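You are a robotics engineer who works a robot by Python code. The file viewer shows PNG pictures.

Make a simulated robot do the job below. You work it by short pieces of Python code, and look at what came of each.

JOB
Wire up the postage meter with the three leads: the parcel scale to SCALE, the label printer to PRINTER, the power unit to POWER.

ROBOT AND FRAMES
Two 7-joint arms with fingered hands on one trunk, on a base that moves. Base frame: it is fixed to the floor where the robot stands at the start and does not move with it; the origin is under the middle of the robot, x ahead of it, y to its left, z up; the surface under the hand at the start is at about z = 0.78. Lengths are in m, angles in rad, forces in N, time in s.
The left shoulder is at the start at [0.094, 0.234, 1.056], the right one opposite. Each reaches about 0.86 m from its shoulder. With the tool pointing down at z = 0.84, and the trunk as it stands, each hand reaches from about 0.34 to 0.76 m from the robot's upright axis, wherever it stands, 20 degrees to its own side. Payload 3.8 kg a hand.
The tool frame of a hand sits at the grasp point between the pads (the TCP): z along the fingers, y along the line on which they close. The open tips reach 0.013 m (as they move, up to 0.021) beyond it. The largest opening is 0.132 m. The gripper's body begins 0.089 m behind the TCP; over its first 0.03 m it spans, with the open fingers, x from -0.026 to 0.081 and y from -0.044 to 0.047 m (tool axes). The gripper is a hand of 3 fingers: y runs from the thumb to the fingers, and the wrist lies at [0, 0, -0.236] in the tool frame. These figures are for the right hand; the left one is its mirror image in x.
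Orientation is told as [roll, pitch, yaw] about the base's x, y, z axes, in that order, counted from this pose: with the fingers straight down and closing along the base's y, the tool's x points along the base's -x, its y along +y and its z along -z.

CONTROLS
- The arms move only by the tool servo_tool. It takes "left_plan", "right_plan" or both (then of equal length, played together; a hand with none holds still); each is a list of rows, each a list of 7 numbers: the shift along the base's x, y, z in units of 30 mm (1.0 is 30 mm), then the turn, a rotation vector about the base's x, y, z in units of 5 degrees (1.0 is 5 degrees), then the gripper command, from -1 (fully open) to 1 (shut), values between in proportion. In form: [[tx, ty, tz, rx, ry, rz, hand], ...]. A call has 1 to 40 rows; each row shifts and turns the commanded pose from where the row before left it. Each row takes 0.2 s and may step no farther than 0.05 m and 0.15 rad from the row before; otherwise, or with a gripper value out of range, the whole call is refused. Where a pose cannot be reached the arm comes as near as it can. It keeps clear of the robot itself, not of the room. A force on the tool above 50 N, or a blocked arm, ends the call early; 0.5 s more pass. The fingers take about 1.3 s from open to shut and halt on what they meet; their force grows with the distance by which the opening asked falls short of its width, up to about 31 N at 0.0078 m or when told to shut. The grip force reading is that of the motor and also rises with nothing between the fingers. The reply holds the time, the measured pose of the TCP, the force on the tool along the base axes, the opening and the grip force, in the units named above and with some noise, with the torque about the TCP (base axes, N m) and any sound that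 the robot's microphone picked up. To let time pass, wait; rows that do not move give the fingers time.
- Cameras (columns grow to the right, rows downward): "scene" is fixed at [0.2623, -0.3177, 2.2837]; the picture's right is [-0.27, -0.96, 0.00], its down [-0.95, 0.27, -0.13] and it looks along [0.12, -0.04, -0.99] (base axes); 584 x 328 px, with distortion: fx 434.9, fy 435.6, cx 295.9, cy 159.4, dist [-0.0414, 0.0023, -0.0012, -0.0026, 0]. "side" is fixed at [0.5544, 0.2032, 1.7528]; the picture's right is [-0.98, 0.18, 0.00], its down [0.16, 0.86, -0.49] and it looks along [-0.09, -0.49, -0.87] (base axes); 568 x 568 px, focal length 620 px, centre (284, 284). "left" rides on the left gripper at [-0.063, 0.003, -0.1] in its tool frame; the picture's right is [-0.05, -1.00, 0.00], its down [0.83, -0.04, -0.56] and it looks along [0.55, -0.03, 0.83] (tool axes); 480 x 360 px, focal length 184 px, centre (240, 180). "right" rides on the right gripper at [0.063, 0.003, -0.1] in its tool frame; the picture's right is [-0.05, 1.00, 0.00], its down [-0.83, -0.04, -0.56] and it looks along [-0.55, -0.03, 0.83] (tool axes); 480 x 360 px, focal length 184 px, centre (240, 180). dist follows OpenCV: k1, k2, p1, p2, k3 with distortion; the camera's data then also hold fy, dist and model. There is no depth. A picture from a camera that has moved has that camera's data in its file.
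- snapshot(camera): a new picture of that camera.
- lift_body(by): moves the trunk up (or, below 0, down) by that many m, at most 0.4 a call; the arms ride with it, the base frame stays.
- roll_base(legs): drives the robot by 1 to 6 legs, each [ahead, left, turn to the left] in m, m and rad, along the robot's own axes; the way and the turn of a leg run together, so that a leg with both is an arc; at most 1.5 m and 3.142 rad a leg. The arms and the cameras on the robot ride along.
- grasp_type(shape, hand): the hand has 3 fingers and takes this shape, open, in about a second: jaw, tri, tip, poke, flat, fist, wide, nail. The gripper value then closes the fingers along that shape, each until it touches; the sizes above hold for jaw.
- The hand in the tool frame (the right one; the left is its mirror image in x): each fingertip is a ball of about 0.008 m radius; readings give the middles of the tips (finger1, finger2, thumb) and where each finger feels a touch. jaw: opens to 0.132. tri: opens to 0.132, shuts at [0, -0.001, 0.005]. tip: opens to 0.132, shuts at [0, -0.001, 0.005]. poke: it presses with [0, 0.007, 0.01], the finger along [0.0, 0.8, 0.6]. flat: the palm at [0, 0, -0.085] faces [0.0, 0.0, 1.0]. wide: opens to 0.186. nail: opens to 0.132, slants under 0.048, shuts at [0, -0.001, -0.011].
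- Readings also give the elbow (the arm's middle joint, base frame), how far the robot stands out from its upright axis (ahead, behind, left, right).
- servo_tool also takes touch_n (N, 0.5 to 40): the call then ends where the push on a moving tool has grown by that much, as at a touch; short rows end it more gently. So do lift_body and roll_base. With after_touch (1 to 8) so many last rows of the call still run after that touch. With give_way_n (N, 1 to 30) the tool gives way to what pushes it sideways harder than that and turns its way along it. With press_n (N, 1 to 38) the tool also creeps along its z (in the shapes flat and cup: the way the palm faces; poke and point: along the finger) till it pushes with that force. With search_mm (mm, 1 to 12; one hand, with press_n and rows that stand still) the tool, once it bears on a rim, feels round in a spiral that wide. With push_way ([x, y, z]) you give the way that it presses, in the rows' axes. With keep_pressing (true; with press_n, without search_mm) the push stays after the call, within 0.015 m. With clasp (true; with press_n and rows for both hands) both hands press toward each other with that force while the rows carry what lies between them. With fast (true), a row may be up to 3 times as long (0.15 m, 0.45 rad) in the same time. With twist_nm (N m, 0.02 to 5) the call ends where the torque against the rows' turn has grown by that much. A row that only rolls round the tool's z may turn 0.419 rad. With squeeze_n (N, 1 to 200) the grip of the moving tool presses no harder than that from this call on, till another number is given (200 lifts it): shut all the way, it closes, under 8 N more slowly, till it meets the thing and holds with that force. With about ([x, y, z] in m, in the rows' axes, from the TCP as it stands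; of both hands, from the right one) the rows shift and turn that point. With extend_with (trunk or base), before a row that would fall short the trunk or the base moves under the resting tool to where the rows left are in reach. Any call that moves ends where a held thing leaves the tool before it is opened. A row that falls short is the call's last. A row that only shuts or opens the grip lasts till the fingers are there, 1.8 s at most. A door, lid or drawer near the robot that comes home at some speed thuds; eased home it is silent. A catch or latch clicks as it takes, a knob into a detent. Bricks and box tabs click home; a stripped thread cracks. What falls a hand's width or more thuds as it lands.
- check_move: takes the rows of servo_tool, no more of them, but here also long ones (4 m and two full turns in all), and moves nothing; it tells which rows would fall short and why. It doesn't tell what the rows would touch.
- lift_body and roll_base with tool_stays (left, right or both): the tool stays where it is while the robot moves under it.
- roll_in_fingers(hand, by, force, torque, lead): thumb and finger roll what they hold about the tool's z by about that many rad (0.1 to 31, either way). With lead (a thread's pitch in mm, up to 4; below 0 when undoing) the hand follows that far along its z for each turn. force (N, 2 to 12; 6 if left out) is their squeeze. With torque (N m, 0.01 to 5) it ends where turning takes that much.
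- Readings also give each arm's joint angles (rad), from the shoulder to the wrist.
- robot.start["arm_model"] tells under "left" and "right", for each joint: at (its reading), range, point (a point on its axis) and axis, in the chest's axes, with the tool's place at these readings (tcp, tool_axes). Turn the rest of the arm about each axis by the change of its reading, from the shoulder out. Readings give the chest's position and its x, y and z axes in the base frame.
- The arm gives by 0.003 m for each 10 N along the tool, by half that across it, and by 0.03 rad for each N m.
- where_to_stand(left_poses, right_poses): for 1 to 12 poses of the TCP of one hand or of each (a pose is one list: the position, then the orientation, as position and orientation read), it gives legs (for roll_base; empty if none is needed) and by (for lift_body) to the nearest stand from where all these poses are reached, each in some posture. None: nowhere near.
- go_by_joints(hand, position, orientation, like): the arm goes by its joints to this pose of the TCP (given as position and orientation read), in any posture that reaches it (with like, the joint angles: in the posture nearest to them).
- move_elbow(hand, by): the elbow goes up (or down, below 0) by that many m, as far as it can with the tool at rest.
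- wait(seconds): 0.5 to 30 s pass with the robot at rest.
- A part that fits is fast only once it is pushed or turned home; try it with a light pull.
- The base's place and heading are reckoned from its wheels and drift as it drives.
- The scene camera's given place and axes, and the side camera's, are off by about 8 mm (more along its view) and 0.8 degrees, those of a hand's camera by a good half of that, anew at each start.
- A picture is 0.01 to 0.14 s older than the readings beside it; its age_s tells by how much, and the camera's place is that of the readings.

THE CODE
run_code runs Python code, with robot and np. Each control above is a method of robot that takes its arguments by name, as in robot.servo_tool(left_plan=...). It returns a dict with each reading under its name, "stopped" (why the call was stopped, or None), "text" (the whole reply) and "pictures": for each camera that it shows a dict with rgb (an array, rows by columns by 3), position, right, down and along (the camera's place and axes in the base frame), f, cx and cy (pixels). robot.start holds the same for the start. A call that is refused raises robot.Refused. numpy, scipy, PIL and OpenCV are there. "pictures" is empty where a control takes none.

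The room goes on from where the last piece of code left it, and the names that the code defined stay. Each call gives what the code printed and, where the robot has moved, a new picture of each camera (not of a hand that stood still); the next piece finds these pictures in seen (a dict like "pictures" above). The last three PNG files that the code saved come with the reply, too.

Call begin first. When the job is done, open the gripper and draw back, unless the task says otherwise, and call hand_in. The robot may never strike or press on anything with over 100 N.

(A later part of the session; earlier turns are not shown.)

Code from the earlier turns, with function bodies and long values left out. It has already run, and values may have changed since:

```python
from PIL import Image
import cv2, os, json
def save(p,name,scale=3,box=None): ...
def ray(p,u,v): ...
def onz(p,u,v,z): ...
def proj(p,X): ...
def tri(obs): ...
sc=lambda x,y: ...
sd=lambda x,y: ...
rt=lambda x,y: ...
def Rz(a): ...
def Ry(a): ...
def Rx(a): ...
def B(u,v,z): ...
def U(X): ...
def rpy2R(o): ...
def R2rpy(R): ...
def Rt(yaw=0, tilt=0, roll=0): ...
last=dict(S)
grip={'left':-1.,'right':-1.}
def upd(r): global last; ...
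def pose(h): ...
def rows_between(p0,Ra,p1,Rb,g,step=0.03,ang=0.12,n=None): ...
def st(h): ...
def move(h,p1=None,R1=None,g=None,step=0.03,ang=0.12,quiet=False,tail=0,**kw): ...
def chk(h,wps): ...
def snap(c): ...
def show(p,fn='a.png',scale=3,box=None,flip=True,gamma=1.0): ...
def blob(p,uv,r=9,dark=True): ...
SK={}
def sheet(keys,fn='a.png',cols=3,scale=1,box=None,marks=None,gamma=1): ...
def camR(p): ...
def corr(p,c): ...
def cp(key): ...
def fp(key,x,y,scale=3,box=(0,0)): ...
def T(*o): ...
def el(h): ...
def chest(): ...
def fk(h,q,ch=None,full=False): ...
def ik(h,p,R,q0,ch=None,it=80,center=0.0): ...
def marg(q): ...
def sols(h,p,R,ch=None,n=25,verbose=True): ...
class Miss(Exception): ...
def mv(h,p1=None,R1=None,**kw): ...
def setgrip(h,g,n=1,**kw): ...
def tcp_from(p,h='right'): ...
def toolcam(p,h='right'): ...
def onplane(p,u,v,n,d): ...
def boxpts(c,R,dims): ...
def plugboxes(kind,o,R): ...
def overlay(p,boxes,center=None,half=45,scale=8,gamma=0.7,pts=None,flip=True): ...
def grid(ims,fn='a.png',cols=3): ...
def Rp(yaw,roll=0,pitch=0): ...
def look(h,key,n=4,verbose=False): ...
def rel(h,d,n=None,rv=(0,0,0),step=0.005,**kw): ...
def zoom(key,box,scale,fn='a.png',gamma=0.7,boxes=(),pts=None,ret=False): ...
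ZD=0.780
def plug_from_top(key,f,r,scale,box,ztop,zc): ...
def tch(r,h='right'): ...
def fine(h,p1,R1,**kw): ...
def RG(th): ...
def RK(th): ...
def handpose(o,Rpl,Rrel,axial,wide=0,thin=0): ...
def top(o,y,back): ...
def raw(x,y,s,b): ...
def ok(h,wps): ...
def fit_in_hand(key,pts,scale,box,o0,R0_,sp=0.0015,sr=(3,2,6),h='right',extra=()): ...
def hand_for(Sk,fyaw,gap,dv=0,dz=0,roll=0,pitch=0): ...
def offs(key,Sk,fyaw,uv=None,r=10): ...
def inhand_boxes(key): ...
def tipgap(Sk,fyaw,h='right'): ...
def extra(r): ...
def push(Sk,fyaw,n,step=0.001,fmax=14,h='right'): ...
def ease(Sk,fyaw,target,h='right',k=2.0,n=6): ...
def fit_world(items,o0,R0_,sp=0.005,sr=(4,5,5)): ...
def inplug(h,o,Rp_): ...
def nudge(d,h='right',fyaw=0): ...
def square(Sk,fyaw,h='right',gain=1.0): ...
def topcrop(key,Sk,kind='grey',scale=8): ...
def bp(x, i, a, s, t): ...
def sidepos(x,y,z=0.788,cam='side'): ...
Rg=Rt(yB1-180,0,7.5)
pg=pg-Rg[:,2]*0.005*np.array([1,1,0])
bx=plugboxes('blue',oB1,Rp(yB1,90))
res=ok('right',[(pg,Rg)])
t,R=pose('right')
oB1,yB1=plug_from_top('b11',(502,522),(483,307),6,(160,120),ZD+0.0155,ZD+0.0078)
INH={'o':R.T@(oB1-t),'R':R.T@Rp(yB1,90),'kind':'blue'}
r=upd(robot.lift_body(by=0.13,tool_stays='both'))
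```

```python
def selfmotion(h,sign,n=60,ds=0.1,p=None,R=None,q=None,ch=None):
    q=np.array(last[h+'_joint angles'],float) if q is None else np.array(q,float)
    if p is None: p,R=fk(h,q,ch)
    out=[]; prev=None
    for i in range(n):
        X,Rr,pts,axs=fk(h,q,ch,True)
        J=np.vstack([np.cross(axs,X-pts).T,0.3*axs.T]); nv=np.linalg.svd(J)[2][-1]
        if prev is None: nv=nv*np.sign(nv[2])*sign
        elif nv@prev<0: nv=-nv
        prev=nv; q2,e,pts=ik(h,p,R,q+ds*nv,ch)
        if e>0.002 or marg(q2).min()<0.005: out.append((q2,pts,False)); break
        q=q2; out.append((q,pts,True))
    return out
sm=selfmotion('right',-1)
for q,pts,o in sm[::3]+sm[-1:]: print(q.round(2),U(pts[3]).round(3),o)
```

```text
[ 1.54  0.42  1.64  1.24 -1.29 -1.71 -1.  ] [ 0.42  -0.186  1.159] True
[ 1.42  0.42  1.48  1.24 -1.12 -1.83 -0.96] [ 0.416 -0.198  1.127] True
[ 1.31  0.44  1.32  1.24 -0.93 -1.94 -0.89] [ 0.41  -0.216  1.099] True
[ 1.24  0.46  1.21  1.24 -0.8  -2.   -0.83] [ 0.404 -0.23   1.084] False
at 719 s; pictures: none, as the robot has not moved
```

```python
sm=selfmotion('right',+1)
for q,pts,o in sm[::4]+sm[-1:]: print(q.round(2),U(pts[3]).round(3),o)
p,R=pose('right')
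for ro,z in ((20,0.97),(30,0.97),(35,0.97)):
    print('roll',ro,z)
    Rn=Rt(-90,0,ro); pn=p.copy(); pn[2]=z
    q,e,_=ik('right',pn,Rn,last['right_joint angles'])
    sm=selfmotion('right',-1,p=pn,R=Rn,q=q)
    for q,pts,o in sm[::6]+sm[-1:]: print(q.round(2),U(pts[3]).round(3),o)
```

```text
[ 1.62  0.43  1.75  1.24 -1.41 -1.62 -1.02] [ 0.421 -0.181  1.181] True
[ 1.77  0.48  1.98  1.24 -1.64 -1.44 -1.03] [ 0.42  -0.181  1.228] True
[ 1.91  0.56  2.19  1.23 -1.87 -1.27 -1.  ] [ 0.414 -0.194  1.272] True
[ 2.02  0.66  2.39  1.23 -2.13 -1.11 -0.92] [ 0.404 -0.216  1.309] True
[ 2.11  0.78  2.57  1.22 -2.39 -0.99 -0.81] [ 0.393 -0.244  1.334] False
[ 2.11  0.78  2.57  1.22 -2.39 -0.99 -0.81] [ 0.393 -0.244  1.334] False
roll 20 0.97
[ 1.56  0.31  1.72  1.56 -1.09 -1.6  -1.21] [ 0.414 -0.152  1.152] True
[ 1.29  0.31  1.41  1.56 -0.78 -1.85 -1.02] [ 0.399 -0.182  1.076] True
[ 1.06  0.39  1.14  1.55 -0.46 -2.01 -0.79] [ 0.378 -0.231  1.025] False
[ 1.06  0.39  1.14  1.55 -0.46 -2.01 -0.79] [ 0.378 -0.231  1.025] False
roll 30 0.97
[ 1.56  0.26  1.78  1.72 -0.92 -1.56 -1.34] [ 0.41  -0.137  1.148] True
[ 1.28  0.25  1.48  1.72 -0.65 -1.79 -1.1 ] [ 0.392 -0.165  1.064] True
[ 1.01  0.31  1.2   1.72 -0.33 -1.94 -0.82] [ 0.364 -0.218  1.003] True
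[ 0.78  0.45  0.95  1.71  0.02 -1.98 -0.5 ] [ 0.33  -0.284  0.97 ] True
[ 0.58  0.64  0.73  1.7   0.37 -1.92 -0.18] [ 0.295 -0.359  0.967] True
[ 0.39  0.88  0.52  1.69  0.71 -1.76  0.11] [ 0.26  -0.433  0.998] True
[ 0.24  1.17  0.31  1.68  1.   -1.5   0.33] [ 0.232 -0.493  1.064] True
[ 0.12  1.49  0.09  1.67  1.26 -1.18  0.48] [ 0.22  -0.522  1.154] True
[ 0.2   1.77 -0.26  1.68  1.47 -0.89  0.55] [ 0.223 -0.516  1.234] True
[ 0.56  1.85 -0.71  1.7   1.54 -0.79  0.56] [ 0.228 -0.508  1.261] True
[ 0.9   1.87 -1.08  1.71  1.55 -0.75  0.57] [ 0.23  -0.505  1.269] True
roll 35 0.97
[ 1.57  0.25  1.82  1.79 -0.82 -1.54 -1.4 ] [ 0.408 -0.132  1.146] True
[ 1.27  0.21  1.52  1.79 -0.57 -1.76 -1.14] [ 0.388 -0.157  1.059] True
[ 0.99  0.27  1.23  1.79 -0.27 -1.89 -0.84] [ 0.357 -0.209  0.994] True
[ 0.75  0.4   0.98  1.78  0.06 -1.92 -0.51] [ 0.32  -0.278  0.957] True
[ 0.53  0.6   0.76  1.77  0.39 -1.85 -0.18] [ 0.281 -0.356  0.953] True
[ 0.33  0.85  0.55  1.76  0.7  -1.68  0.11] [ 0.244 -0.435  0.985] True
[ 0.16  1.15  0.36  1.75  0.96 -1.41  0.35] [ 0.216 -0.498  1.055] True
[ 0.01  1.48  0.17  1.74  1.19 -1.08  0.53] [ 0.204 -0.528  1.15 ] True
[-0.03  1.8  -0.09  1.73  1.39 -0.75  0.65] [ 0.212 -0.518  1.245] True
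[ 0.32  1.9  -0.53  1.76  1.44 -0.65  0.68] [ 0.218 -0.509  1.271] True
[ 0.66  1.91 -0.89  1.77  1.44 -0.63  0.69] [ 0.22  -0.507  1.275] True
at 719 s; pictures: none, as the robot has not moved
```

```python
def swing(h,sign,stop,every=6,n=70):
    sm=[s for s in selfmotion(h,sign,n) if s[2]]
    k=next((i for i,s in enumerate(sm) if stop(s[0],U(s[1][3]))),len(sm)-1)
    p,R=pose(h); idx=list(range(every-1,k,every))+[k]
    for i in idx:
        r=upd(robot.go_by_joints(hand=h,position=list(map(float,p)),orientation=list(map(float,R2rpy(R))),like=list(map(float,sm[i][0]))))
        print(sm[i][0].round(2),end=' -> '); el(h)
        if r['stopped'] or np.abs(np.array(last[h+'_joint angles'])-sm[i][0]).max()>0.35: print('deviation',r['stopped']); break
    st(h)
mv('right',B(0.62,-0.42,0.975),Rt(-90,0,33),ang=0.08); el('right')
swing('right',-1,lambda q,e:q[1]>1.3)
tch(last)
```

```text
right uvz [ 0.6195 -0.4196  0.9773] rpy [ 33.2  -0.1 -89.7] F(uvz) [-0.7  0.4 -0.5] w 0.0109 ff 12.3 stop None
right elbow [ 0.4098 -0.1325  1.1597] [1.599, 0.264, 1.819, 1.761, -0.89, -1.534, -1.393]
[ 1.31  0.23  1.52  1.76 -0.63 -1.77 -1.15] -> right elbow [ 0.3989 -0.149   1.0872] [1.37, 0.232, 1.585, 1.763, -0.695, -1.719, -1.213]
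[ 1.03  0.29  1.23  1.76 -0.33 -1.91 -0.86] -> right elbow [ 0.3619 -0.2141  1.0004] [1.011, 0.298, 1.211, 1.761, -0.302, -1.922, -0.829]
[ 0.79  0.42  0.99  1.75  0.01 -1.96 -0.53] -> right elbow [ 0.3629 -0.217   0.9962] [0.993, 0.307, 1.194, 1.761, -0.278, -1.929, -0.806]
[ 0.58  0.6   0.76  1.74  0.36 -1.9  -0.21] -> right elbow [ 0.2541 -0.4298  0.9899] [0.372, 0.862, 0.545, 1.731, 0.7, -1.721, 0.098]
[ 0.38  0.85  0.56  1.73  0.68 -1.74  0.08] -> right elbow [ 0.2541 -0.4298  0.9899] [0.372, 0.862, 0.546, 1.731, 0.7, -1.721, 0.096]
[ 0.21  1.14  0.36  1.72  0.97 -1.48  0.32] -> right elbow [ 0.2266 -0.4904  1.0538] [0.209, 1.138, 0.363, 1.724, 0.963, -1.478, 0.321]
[ 0.13  1.3   0.27  1.72  1.09 -1.32  0.42] -> right elbow [ 0.2159 -0.5126  1.0991] [0.131, 1.299, 0.278, 1.719, 1.091, -1.325, 0.414]
right uvz [ 0.6214 -0.4203  0.9778] rpy [ 33.3  -0.2 -89.7] F(uvz) [ 0.5  0.6 -0.4] w 0.0097 ff 12.7 stop None
tips [[0.0116, 0.0106, 0.005], [-0.0122, 0.012, 0.0054], [-0.0006, -0.0129, 0.0031]] touch [[0.0114, 0.006, 0.0053], [-0.012, 0.0072, 0.0043], [-0.0002, -0.0057, 0.0039]] w 0.0097 ff 12.7
at 729 s; pictures: scene, right, side
```

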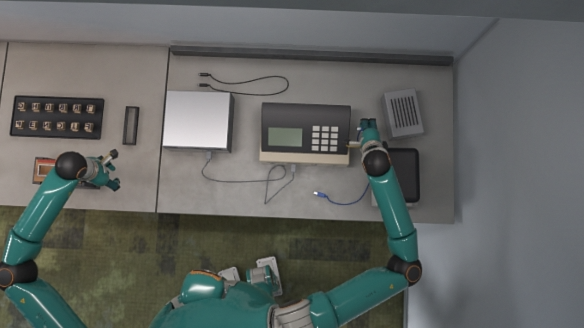

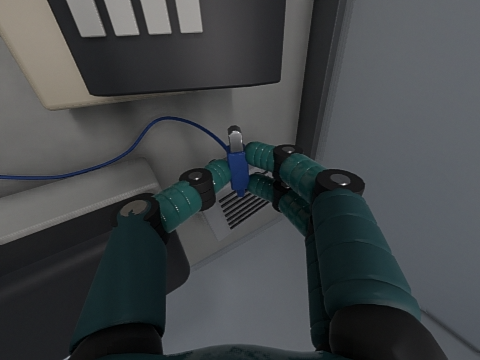

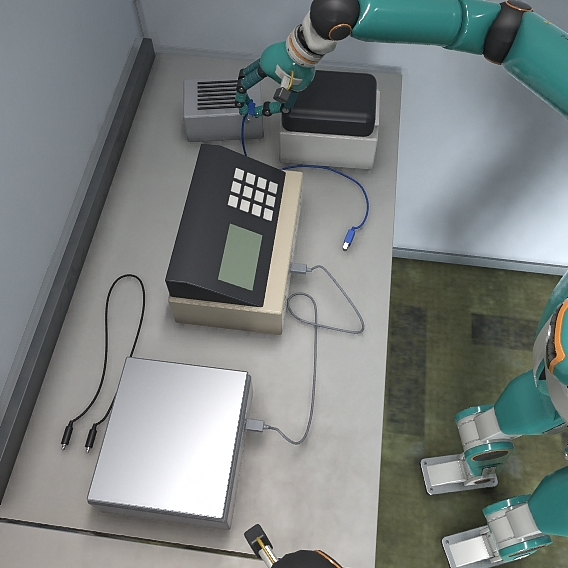

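```python
mv('right',B(0.60,-0.42,0.975),Rt(-88,0,5),ang=0.08); el('right'); tch(last)
for y,pp in ((-90,(0.41,0.03)),(-70,(0.41,0.03)),(-50,(0.41,0.03)),(-70,(0.44,0.17)),(-90,(0.44,0.17))):
    print(y,pp,ok('right',[(B(0.48,-0.40,0.97),Rt(-86,0,3)),(B(0.42,-0.25,0.92),Rt(-80,0,3)),(B(*pp,0.87),Rt(y,0,3)),(B(*pp,0.795),Rt(y,0,3))]))
for y in (90,110,130):
  for pp in ((0.41,0.04),(0.42,0.08),(0.44,0.17)):
    o=B(*pp,0.7878); p,R=handpose(o,Rp(y,90),RG(9),-0.006,0.005)
    print('left',y,pp,ok('left',[(p+[0,0,0.12],R),(p,R)]))
```

```text
right uvz [ 0.5978 -0.4198  0.9749] rpy [  5.    0.  -88.2] F(uvz) [ 0.8 -0.1 -0.5] w 0.0098 ff 12.8 stop None
right elbow [ 0.2954 -0.4721  1.1327] [0.621, 1.342, -0.11, 1.333, 1.283, -1.777, 0.25]
tips [[0.0116, 0.0106, 0.005], [-0.0122, 0.012, 0.0054], [-0.0006, -0.0129, 0.0031]] touch [[0.0107, 0.0064, 0.0038], [-0.0116, 0.0074, 0.0036], [-0.0004, -0.0056, 0.0037]] w 0.0098 ff 12.8
-90 (0.41, 0.03) every row is in reach
-70 (0.41, 0.03) every row is in reach
-50 (0.41, 0.03) every row is in reach
-70 (0.44, 0.17) every row is in reach
-90 (0.44, 0.17) every row is in reach
left 90 (0.41, 0.04) every row is in reach
left 90 (0.42, 0.08) every row is in reach
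left 90 (0.44, 0.17) every row is in reach
left 110 (0.41, 0.04) every row is in reach
left 110 (0.42, 0.08) every row is in reach
left 110 (0.44, 0.17) every row is in reach
left 130 (0.41, 0.04) every row is in reach
left 130 (0.42, 0.08) every row is in reach
left 130 (0.44, 0.17) every row is in reach
at 731 s; pictures: scene, right, side
```

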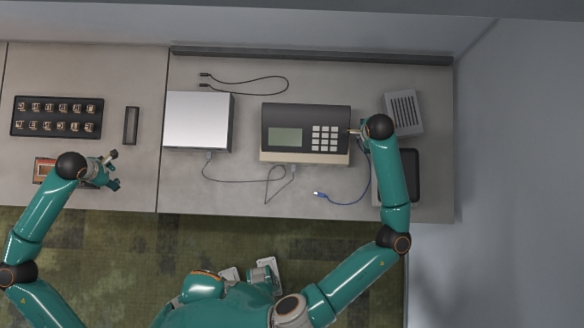

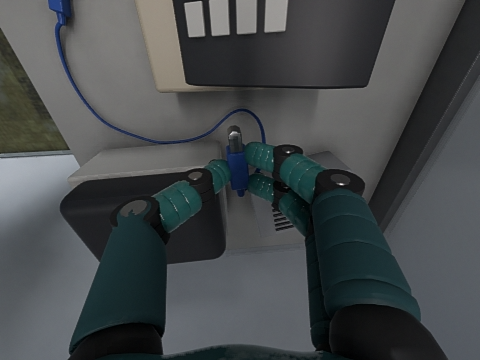

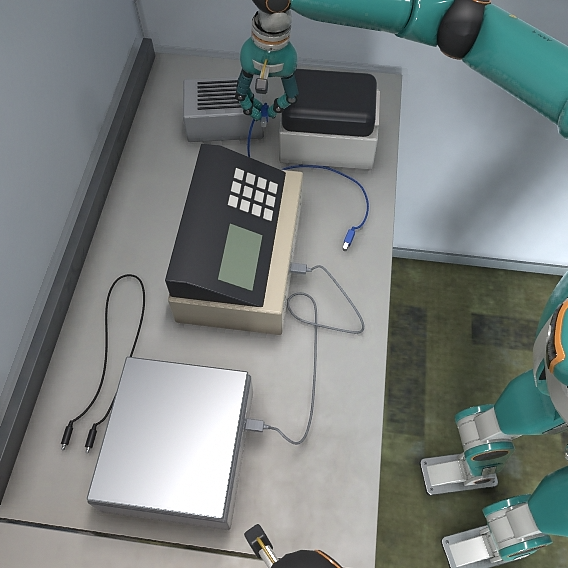

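```python
mv('right',B(0.48,-0.41,0.975),Rt(-86,0,3),step=0.015)
mv('right',B(0.43,-0.33,0.97),Rt(-84,0,3),step=0.015); el('right')
mv('right',B(0.42,-0.20,0.94),Rt(-80,0,3),step=0.015)
mv('right',B(0.41,-0.06,0.89),Rt(-80,0,3),step=0.015); el('right'); tch(last)
```

```text
right uvz [ 0.4798 -0.4091  0.9732] rpy [  2.9   0.1 -85.8] F(uvz) [ 0.3  0.7 -0.9] w 0.0099 ff 13.3 stop None
right uvz [ 0.431  -0.3317  0.9713] rpy [  3.2   0.  -83.9] F(uvz) [-0.4 -0.6 -1.3] w 0.0098 ff 13.2 stop None
right elbow [ 0.1971 -0.5256  1.1527] [-0.044, 1.48, 0.347, 2.124, 1.545, -1.71, 0.721]
right uvz [ 0.4196 -0.199   0.9392] rpy [  2.8  -0.2 -80.3] F(uvz) [ 0.4  0.3 -1.5] w 0.0098 ff 12.7 stop None
right uvz [ 0.4094 -0.0609  0.8918] rpy [  3.3  -0.1 -79.7] F(uvz) [-0.3  0.3 -0.4] w 0.0099 ff 12.7 stop None
right elbow [ 0.3711 -0.3585  1.0853] [0.986, 0.976, -0.852, 2.164, 1.244, -1.735, 1.398]
tips [[0.0116, 0.0106, 0.005], [-0.0122, 0.012, 0.0054], [-0.0006, -0.0129, 0.0031]] touch [[0.0103, 0.0056, 0.0043], [-0.0116, 0.0071, 0.0037], [0.0001, -0.0058, 0.004]] w 0.0099 ff 12.7
at 740 s; pictures: scene, right, side
```

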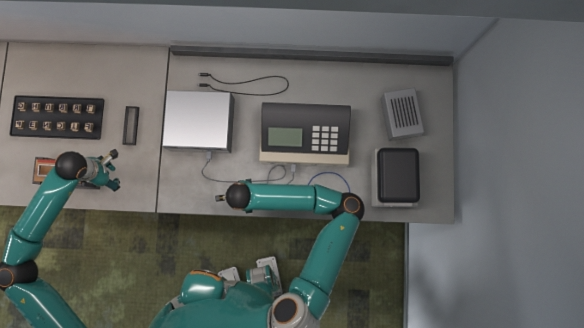

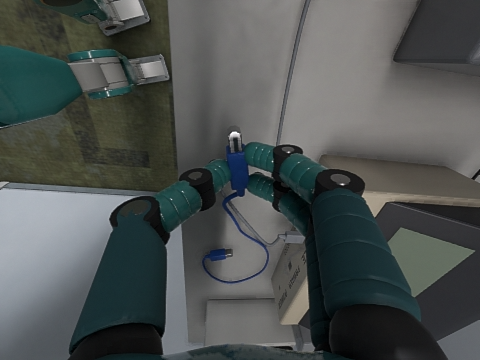

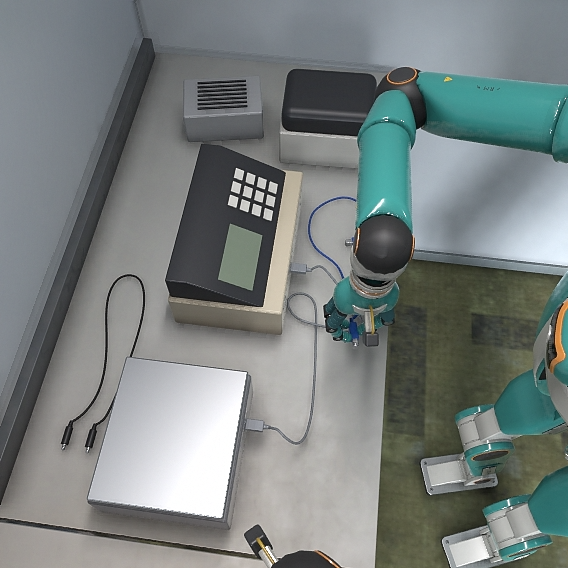

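```python
R3=Rt(-80,0,3)
mv('right',B(0.41,0.035,0.85),R3,step=0.012)
mv('right',B(0.41,0.03,0.806),R3,step=0.008)
r=move('right',B(0.41,0.03,0.792),R3,step=0.002,touch_n=1.5); tch(r)
t,R=pose('right'); print('plug z',(t+R@INH['o'])[2])
setgrip('right',0.68,3); st('right')
rel('right',[0,0,0.04],step=0.006)
look('right','b12',2)
oB=t+R@INH['o']; yB=100
zoom('b12',(160,120,320,290),6,'a.png',boxes=plugboxes('blue',oB,Rp(yB,90)))
```

```text
right uvz [0.4089 0.0356 0.8485] rpy [  2.6   0.1 -80. ] F(uvz) [-0.8 -0.1  0.1] w 0.0098 ff 13.0 stop None
right uvz [0.411  0.0301 0.8078] rpy [  3.    0.1 -80.1] F(uvz) [ 0.8 -1.2 -1. ] w 0.0098 ff 13.0 stop None
right uvz [0.4098 0.0309 0.7957] rpy [  3.2  -0.1 -80. ] F(uvz) [ 0.7 -0.8  0.7] w 0.0099 ff 12.8 stop stopped in row 8 (right hand): the force on the tool changed by as much as was asked; the commanded pose now lies on the row's line, as far along as the tool got
  OFF by 0.0038 0.003
tips [[0.0116, 0.0106, 0.005], [-0.0122, 0.012, 0.0054], [-0.0006, -0.0129, 0.0031]] touch [[0.0113, 0.0064, 0.0044], [-0.0119, 0.0069, 0.0044], [0.0006, -0.0058, 0.0041]] w 0.0099 ff 12.8
plug z 0.7878051861702101
right uvz [0.41   0.0308 0.7956] rpy [  3.2  -0.1 -80. ] F(uvz) [-0.2  0.8 -0.3] w 0.0211 ff 0.0 stop None
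at 750 s; pictures: scene, right, side, a.png
```

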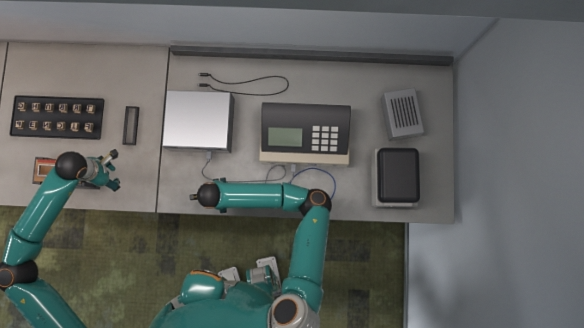

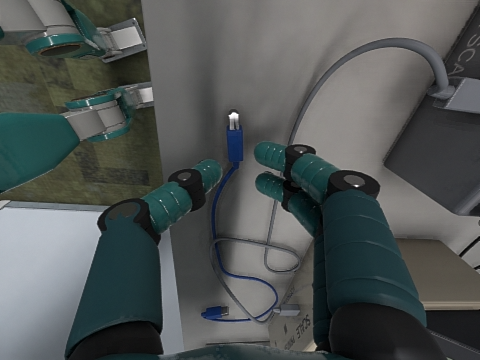

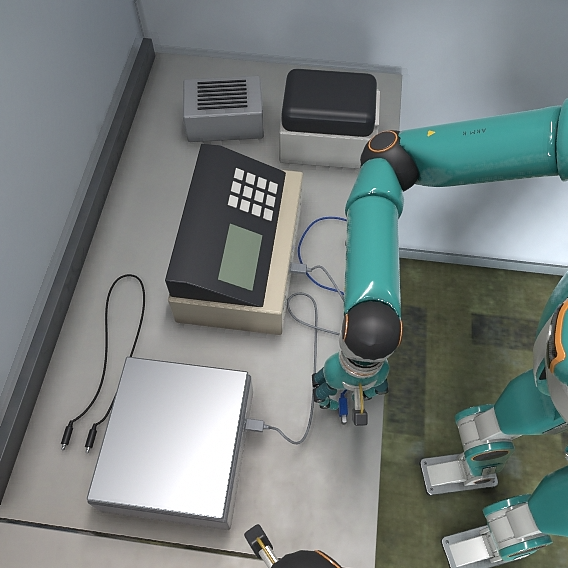

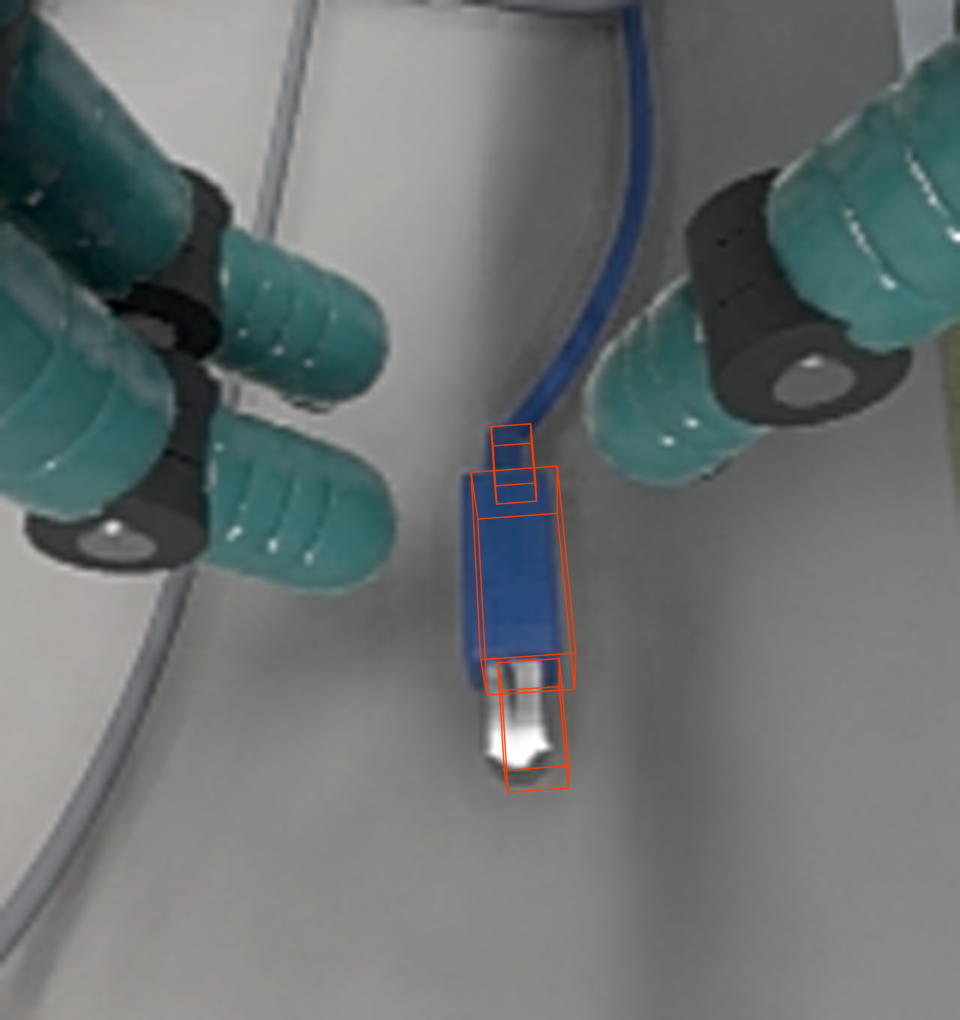

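```python
oB,yB=plug_from_top('b12',(512,655),(508,474),6,(160,120),ZD+0.0155,ZD+0.0078)
mv('right',B(0.42,0.0,0.90),Rt(-80,0,3),step=0.02)
mv('right',B(0.44,-0.20,0.90),Rt(-80,0,3),step=0.025); el('right')
look('right','b13',2)
zoom('b13',(80,0,400,300),3,'a.png')
```

```text
front [0.4088 0.0463 0.7955] rear [0.4122 0.0203 0.7955] len 0.0262 yaw 97.5
right uvz [ 0.4201 -0.0007  0.9006] rpy [  3.2   0.  -80. ] F(uvz) [-0.3  0.6  0.2] w 0.0226 ff 0.0 stop None
right uvz [ 0.44   -0.1989  0.9006] rpy [  2.8   0.2 -80. ] F(uvz) [-0.   1.   0.2] w 0.0226 ff 0.0 stop None
right elbow [ 0.3013 -0.4703  1.1553] [0.763, 1.435, -0.707, 2.183, 1.412, -1.485, 1.052]
at 754 s; pictures: scene, right, side, a.png
```

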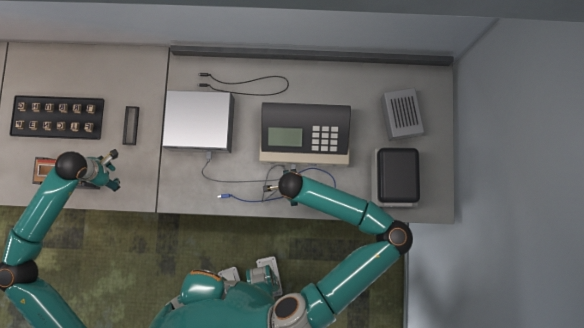

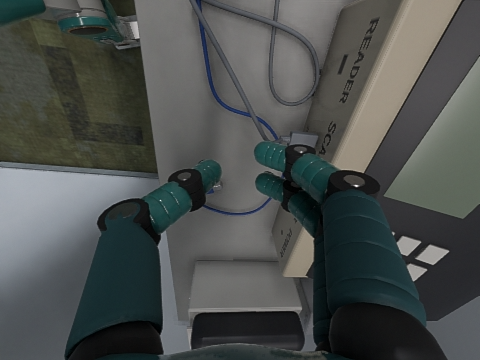

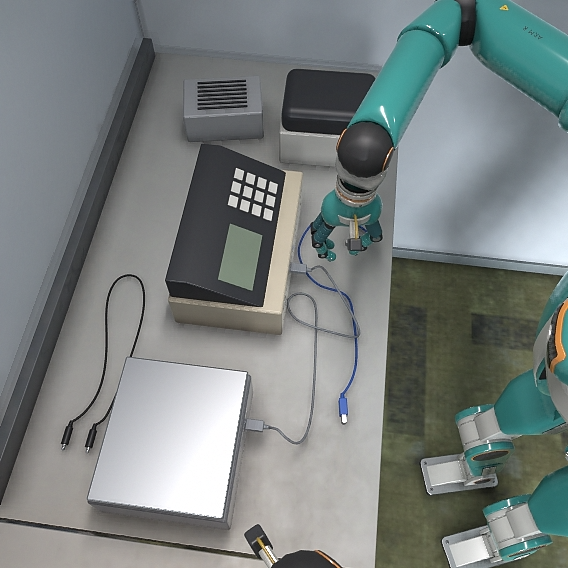

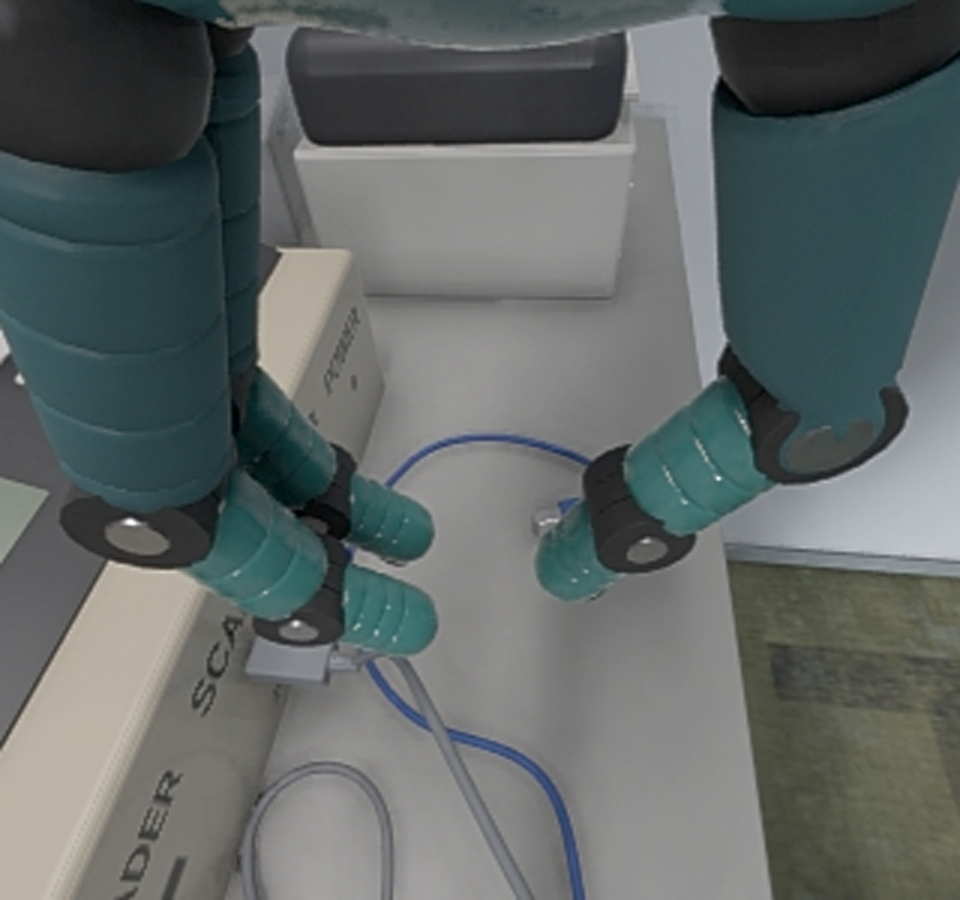

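```python
oH=B(0.53,0.17,0.93); RH=Rp(142,108,10)
pk,Rk=handpose(oH,RH,RK(10),-0.0205,0,-0.0008)
print(U(pk))
SP=SK['PRINTER']
wps=[(B(0.47,-0.2,0.97),Rt(-20,5,0)),(B(0.47,-0.2,0.97),Rt(50,5,0)),(B(0.47,0,0.95),Rt(110,5,-20)),(pk-Rk[:,2]*0.06,Rk),(pk,Rk),(B(0.50,0.11,0.92),Rt(110,10,-25)),(B(0.46,-0.05,0.92),Rt(70,12)),(B(0.45,-0.2,0.90),Rt(30,12)),(B(0.47,-0.2685,0.83),Rt(6,12)),(B(0.502,-0.2685,0.827),Rt(6,12))]
for i in (3,5,8,10):
    try: print(i,ok('right',wps[:i]))
    except Exception as e: print(i,e)
mv('right',B(0.47,-0.25,0.98),Rt(-20,5,0),step=0.03); el('right')
pl,Rl=handpose(oB,Rp(yB,90),RG(9),-0.006,0.005)
grip['left']=0.58
mv('left',B(0.42,0.15,0.92),Rl,step=0.03)
mv('left',pl+[0,0,0.035],Rl,step=0.015); el('left')
look('left','bl0',3)
zoom('bl0',(160,120,320,290),6,'a.png',boxes=plugboxes('blue',oB,Rp(yB,90)))
```

```text
[0.543  0.1529 0.9355]
3 every row is in reach
5 every row is in reach
8 the rows must be a list of 1 to 40 entries
10 the rows must be a list of 1 to 40 entries
right uvz [ 0.4705 -0.2498  0.9789] rpy [  0.3  -4.8 -19.6] F(uvz) [ 0.9  0.4 -0.2] w 0.0226 ff 0.0 stop None
right elbow [ 0.2761 -0.4857  1.2201] [0.85, 1.63, -0.639, 2.107, 1.6, -1.525, -0.178]
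left uvz [0.4212 0.1505 0.9201] rpy [  0.1  -8.9 -82.8] F(uvz) [-0.3 -0.1 -0.4] w 0.0284 ff 0.0 stop None
left uvz [0.4075 0.0405 0.8352] rpy [  0.   -9.  -82.6] F(uvz) [-0.6  0.1  0.3] w 0.0284 ff 0.1 stop None
  OFF by 0.0032 0.001
left elbow [0.2464 0.3321 1.0976] [1.403, 0.347, -1.311, 1.504, -1.798, 1.342, -1.908]
at 762 s; pictures: scene, right, left, side, a.png
```

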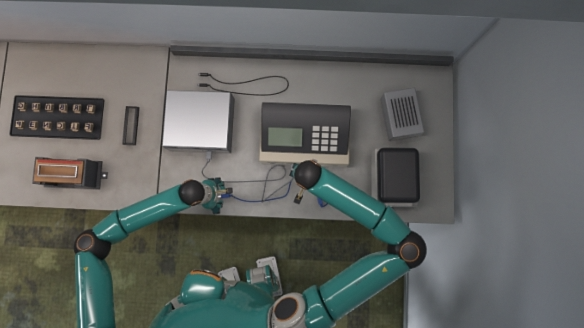

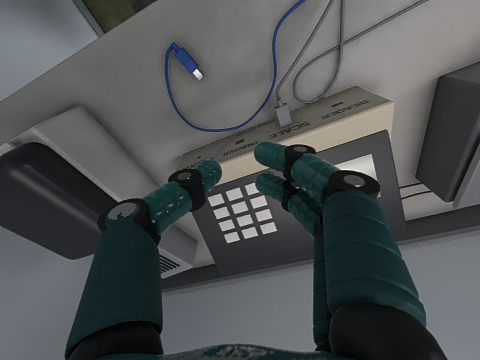

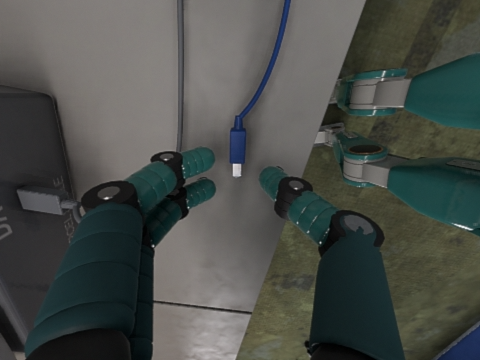

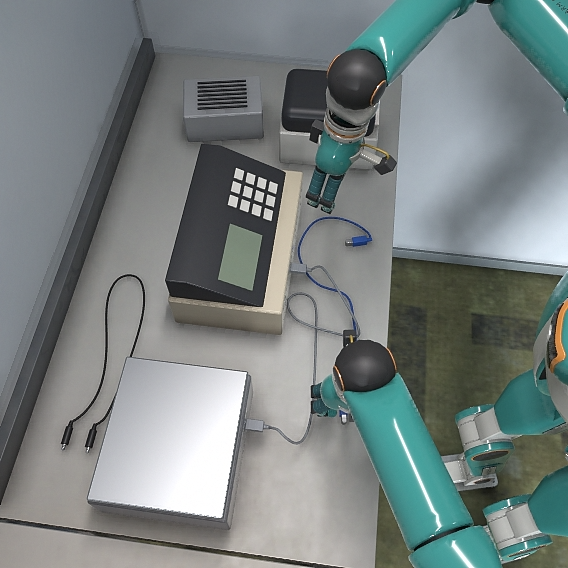

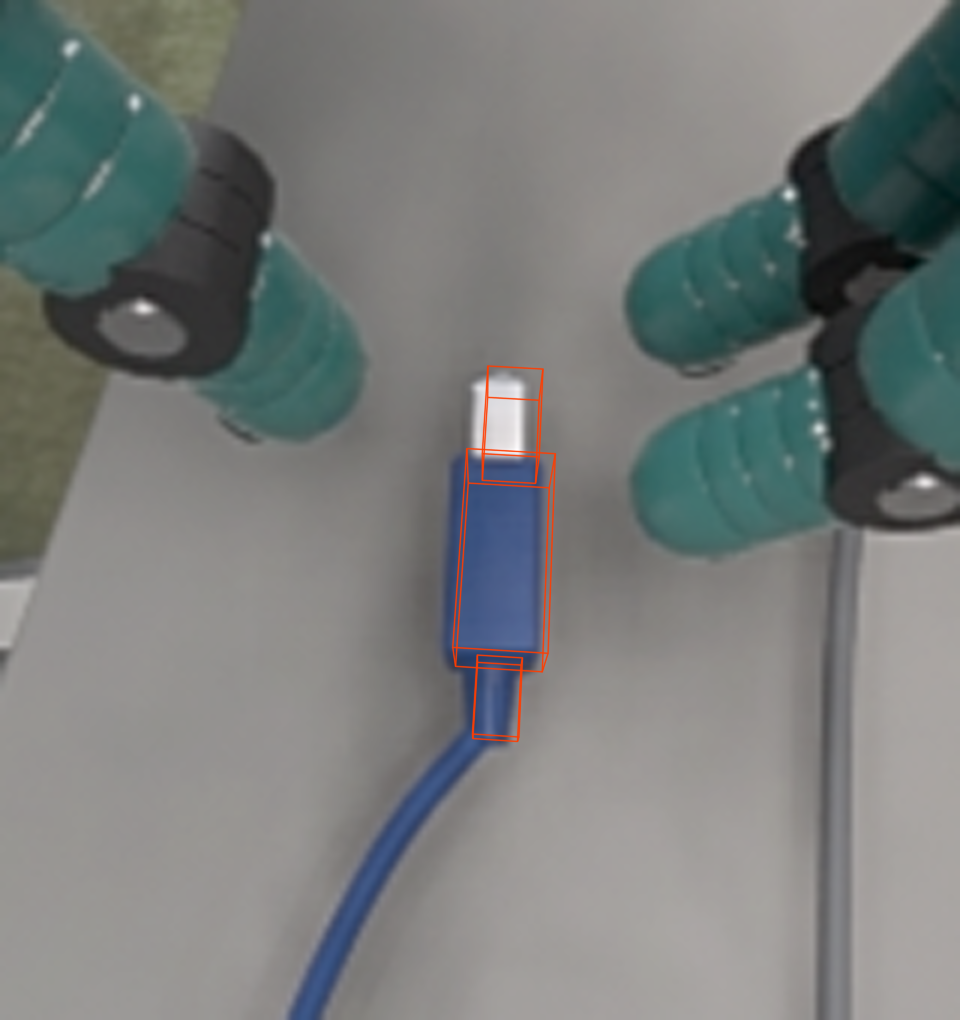

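```python
oB,yB=plug_from_top('bl0',(498,458),(492,650),6,(160,120),ZD+0.0155,ZD+0.0078)
pl,Rl=handpose(oB,Rp(yB,90),RG(9),-0.006,0.0045)
grip['left']=0.62
mv('left',pl+[0,0,0.012],Rl,step=0.008)
r=move('left',pl,Rl,step=0.003,touch_n=2.5); tch(r,'left')
print(inplug('left',oB,Rp(yB,90)))
r=setgrip('left',1.0,3,squeeze_n=8); st('left'); tch(r,'left')
r=setgrip('left',1.0,3,squeeze_n=12); st('left'); tch(r,'left')
print(inplug('left',oB,Rp(yB,90)))
look('left','bl1',2)
zoom('bl1',(160,120,320,290),6,'a.png',boxes=plugboxes('blue',oB,Rp(yB,90)))
```

```text
front [0.4072 0.045  0.7955] rear [0.4113 0.0192 0.7955] len 0.0261 yaw 99.0
left uvz [0.4086 0.04   0.8087] rpy [  0.1  -9.1 -81.2] F(uvz) [-0.  -0.3 -0.3] w 0.0248 ff 0.0 stop None
left uvz [0.4087 0.0391 0.7962] rpy [ -0.2  -9.1 -80.7] F(uvz) [-0.1  0.6  0.6] w 0.0253 ff 0.1 stop None
tips [[-0.0118, 0.0198, 0.0045], [0.0123, 0.0195, 0.0056], [-0.0008, -0.0209, 0.0037]] touch [None, [0.0166, 0.0185, 0.0148], None] w 0.0253 ff 0.1
[array([-18.3,   5.7,  20.4]), array([ 5.3,  0.9, 20. ]), array([ -7.5,   5. , -20.3])]
left uvz [0.409  0.0395 0.7962] rpy [ -0.2  -9.1 -80.7] F(uvz) [-1.5 -0.4  0.2] w 0.009 ff 5.4 stop None
tips [[-0.0119, 0.0115, 0.0053], [0.012, 0.012, 0.0051], [0.0001, -0.0124, 0.0038]] touch [[-0.011, 0.0052, 0.0042], [0.0094, 0.0061, 0.0045], [-0.0005, -0.0061, 0.0038]] w 0.009 ff 5.4
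left uvz [0.4089 0.0394 0.7962] rpy [ -0.2  -9.1 -80.7] F(uvz) [ 0.2 -0.5 -0.8] w 0.0083 ff 8.5 stop None
tips [[-0.0128, 0.0104, 0.0046], [0.011, 0.0116, 0.0051], [0.0001, -0.0124, 0.0038]] touch [[-0.0113, 0.0049, 0.0052], [0.0091, 0.0059, 0.0056], [-0.0012, -0.0072, 0.0038]] w 0.0083 ff 8.5
[array([-19.1,   5.8,  11.3]), array([ 4.3,  1.6, 12.3]), array([ -6.4,   4.7, -11.6])]
at 768 s; pictures: scene, left, side, a.png
```

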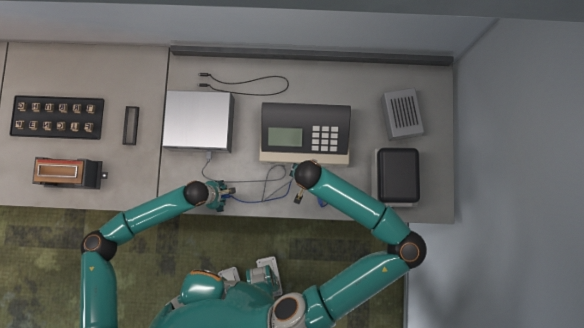

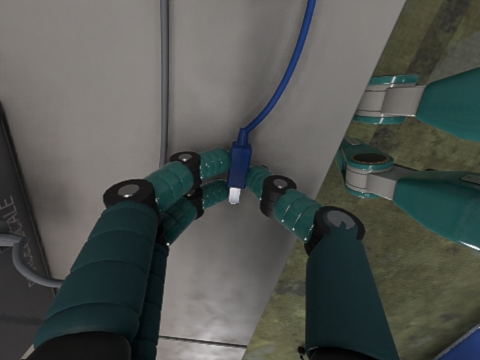

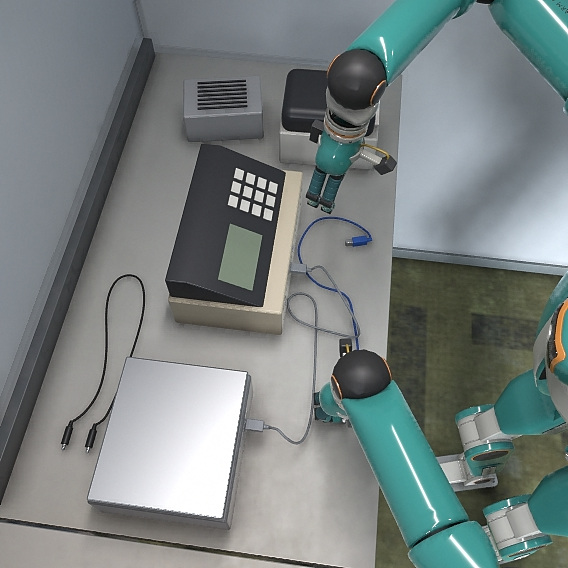

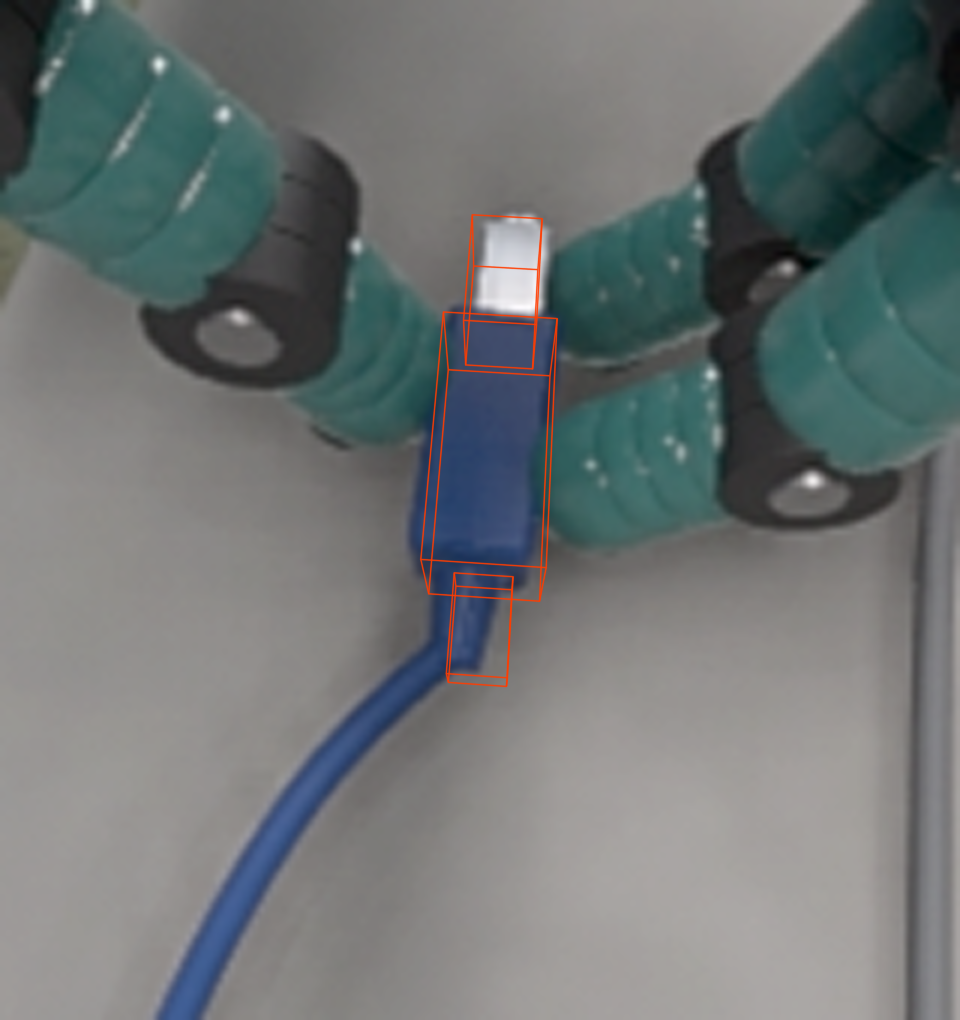

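```python
oB,yB=plug_from_top('bl1',(505,310),(472,550),6,(160,120),ZD+0.0155,ZD+0.0078)
t,R=pose('left'); INL={'o':R.T@(oB-t),'R':R.T@Rp(yB,90)}
def left_for(o,Rpl): R=Rpl@INL['R'].T; return o-R@INL['o'],R
rel('left',[0,0,0.03],step=0.006); tch(last,'left')
mv('left',*left_for(B(0.385,0.13,0.84),Rp(100,90)),step=0.01)
mv('left',*left_for(B(0.40,0.19,0.88),Rp(105,90)),step=0.01); tch(last,'left')
print(ok('left',[left_for(oH,RH)]))
```

```text
front [0.4076 0.0458 0.7955] rear [0.4101 0.0192 0.7955] len 0.0267 yaw 95.3
tips [[-0.0128, 0.0104, 0.0046], [0.011, 0.0116, 0.0051], [0.0001, -0.0124, 0.0038]] touch [[-0.0106, 0.0054, 0.0048], [0.0081, 0.0065, 0.0049], [-0.0005, -0.007, 0.0041]] w 0.0084 ff 8.6
left uvz [0.3843 0.1231 0.8467] rpy [ -0.3  -9.1 -76.2] F(uvz) [ 0.1 -0.2  0. ] w 0.0084 ff 8.6 stop None
left uvz [0.4037 0.1833 0.8909] rpy [  0.1  -8.9 -70.8] F(uvz) [-0.5  1.  -0.7] w 0.0084 ff 7.9 stop None
  OFF by 0.0033 0.006
tips [[-0.0128, 0.0104, 0.0046], [0.011, 0.0116, 0.0051], [0.0001, -0.0124, 0.0038]] touch [[-0.0106, 0.0046, 0.0055], [0.0092, 0.0058, 0.0049], [-0.0003, -0.0069, 0.0039]] w 0.0084 ff 7.9
every row is in reach
at 774 s; pictures: scene, left, side
```

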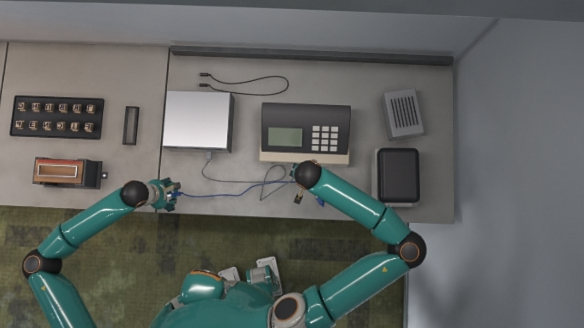

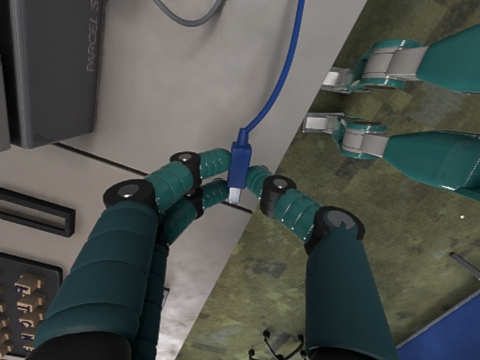

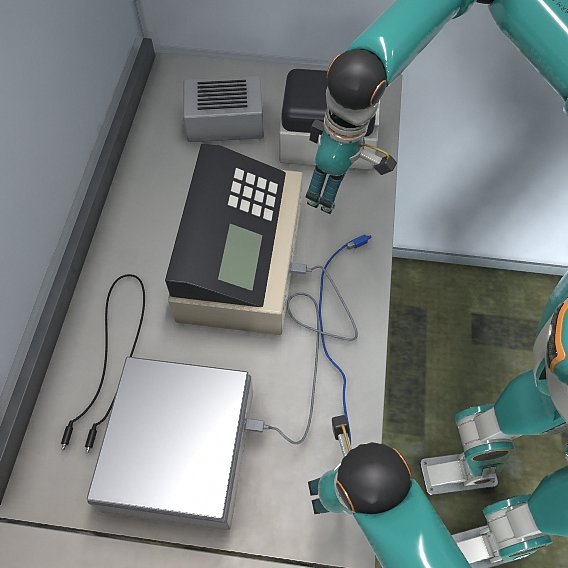

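```python
mv('right',B(0.47,-0.17,0.90),Rt(-20,5,0),step=0.03)
look('right','b14',3)
zoom('b14',(130,170,330,360),5,'a.png')
s=snap('side')['rgb']
Image.fromarray(cv2.resize(s[225:385,270:390],None,fx=6,fy=6,interpolation=cv2.INTER_CUBIC)).save('b.png')
```

```text
right uvz [ 0.47   -0.1707  0.8987] rpy [  0.1  -5.1 -20.2] F(uvz) [0.4 0.4 0.1] w 0.0226 ff 0.1 stop None
at 777 s; pictures: scene, right, side, a.png, b.png
```

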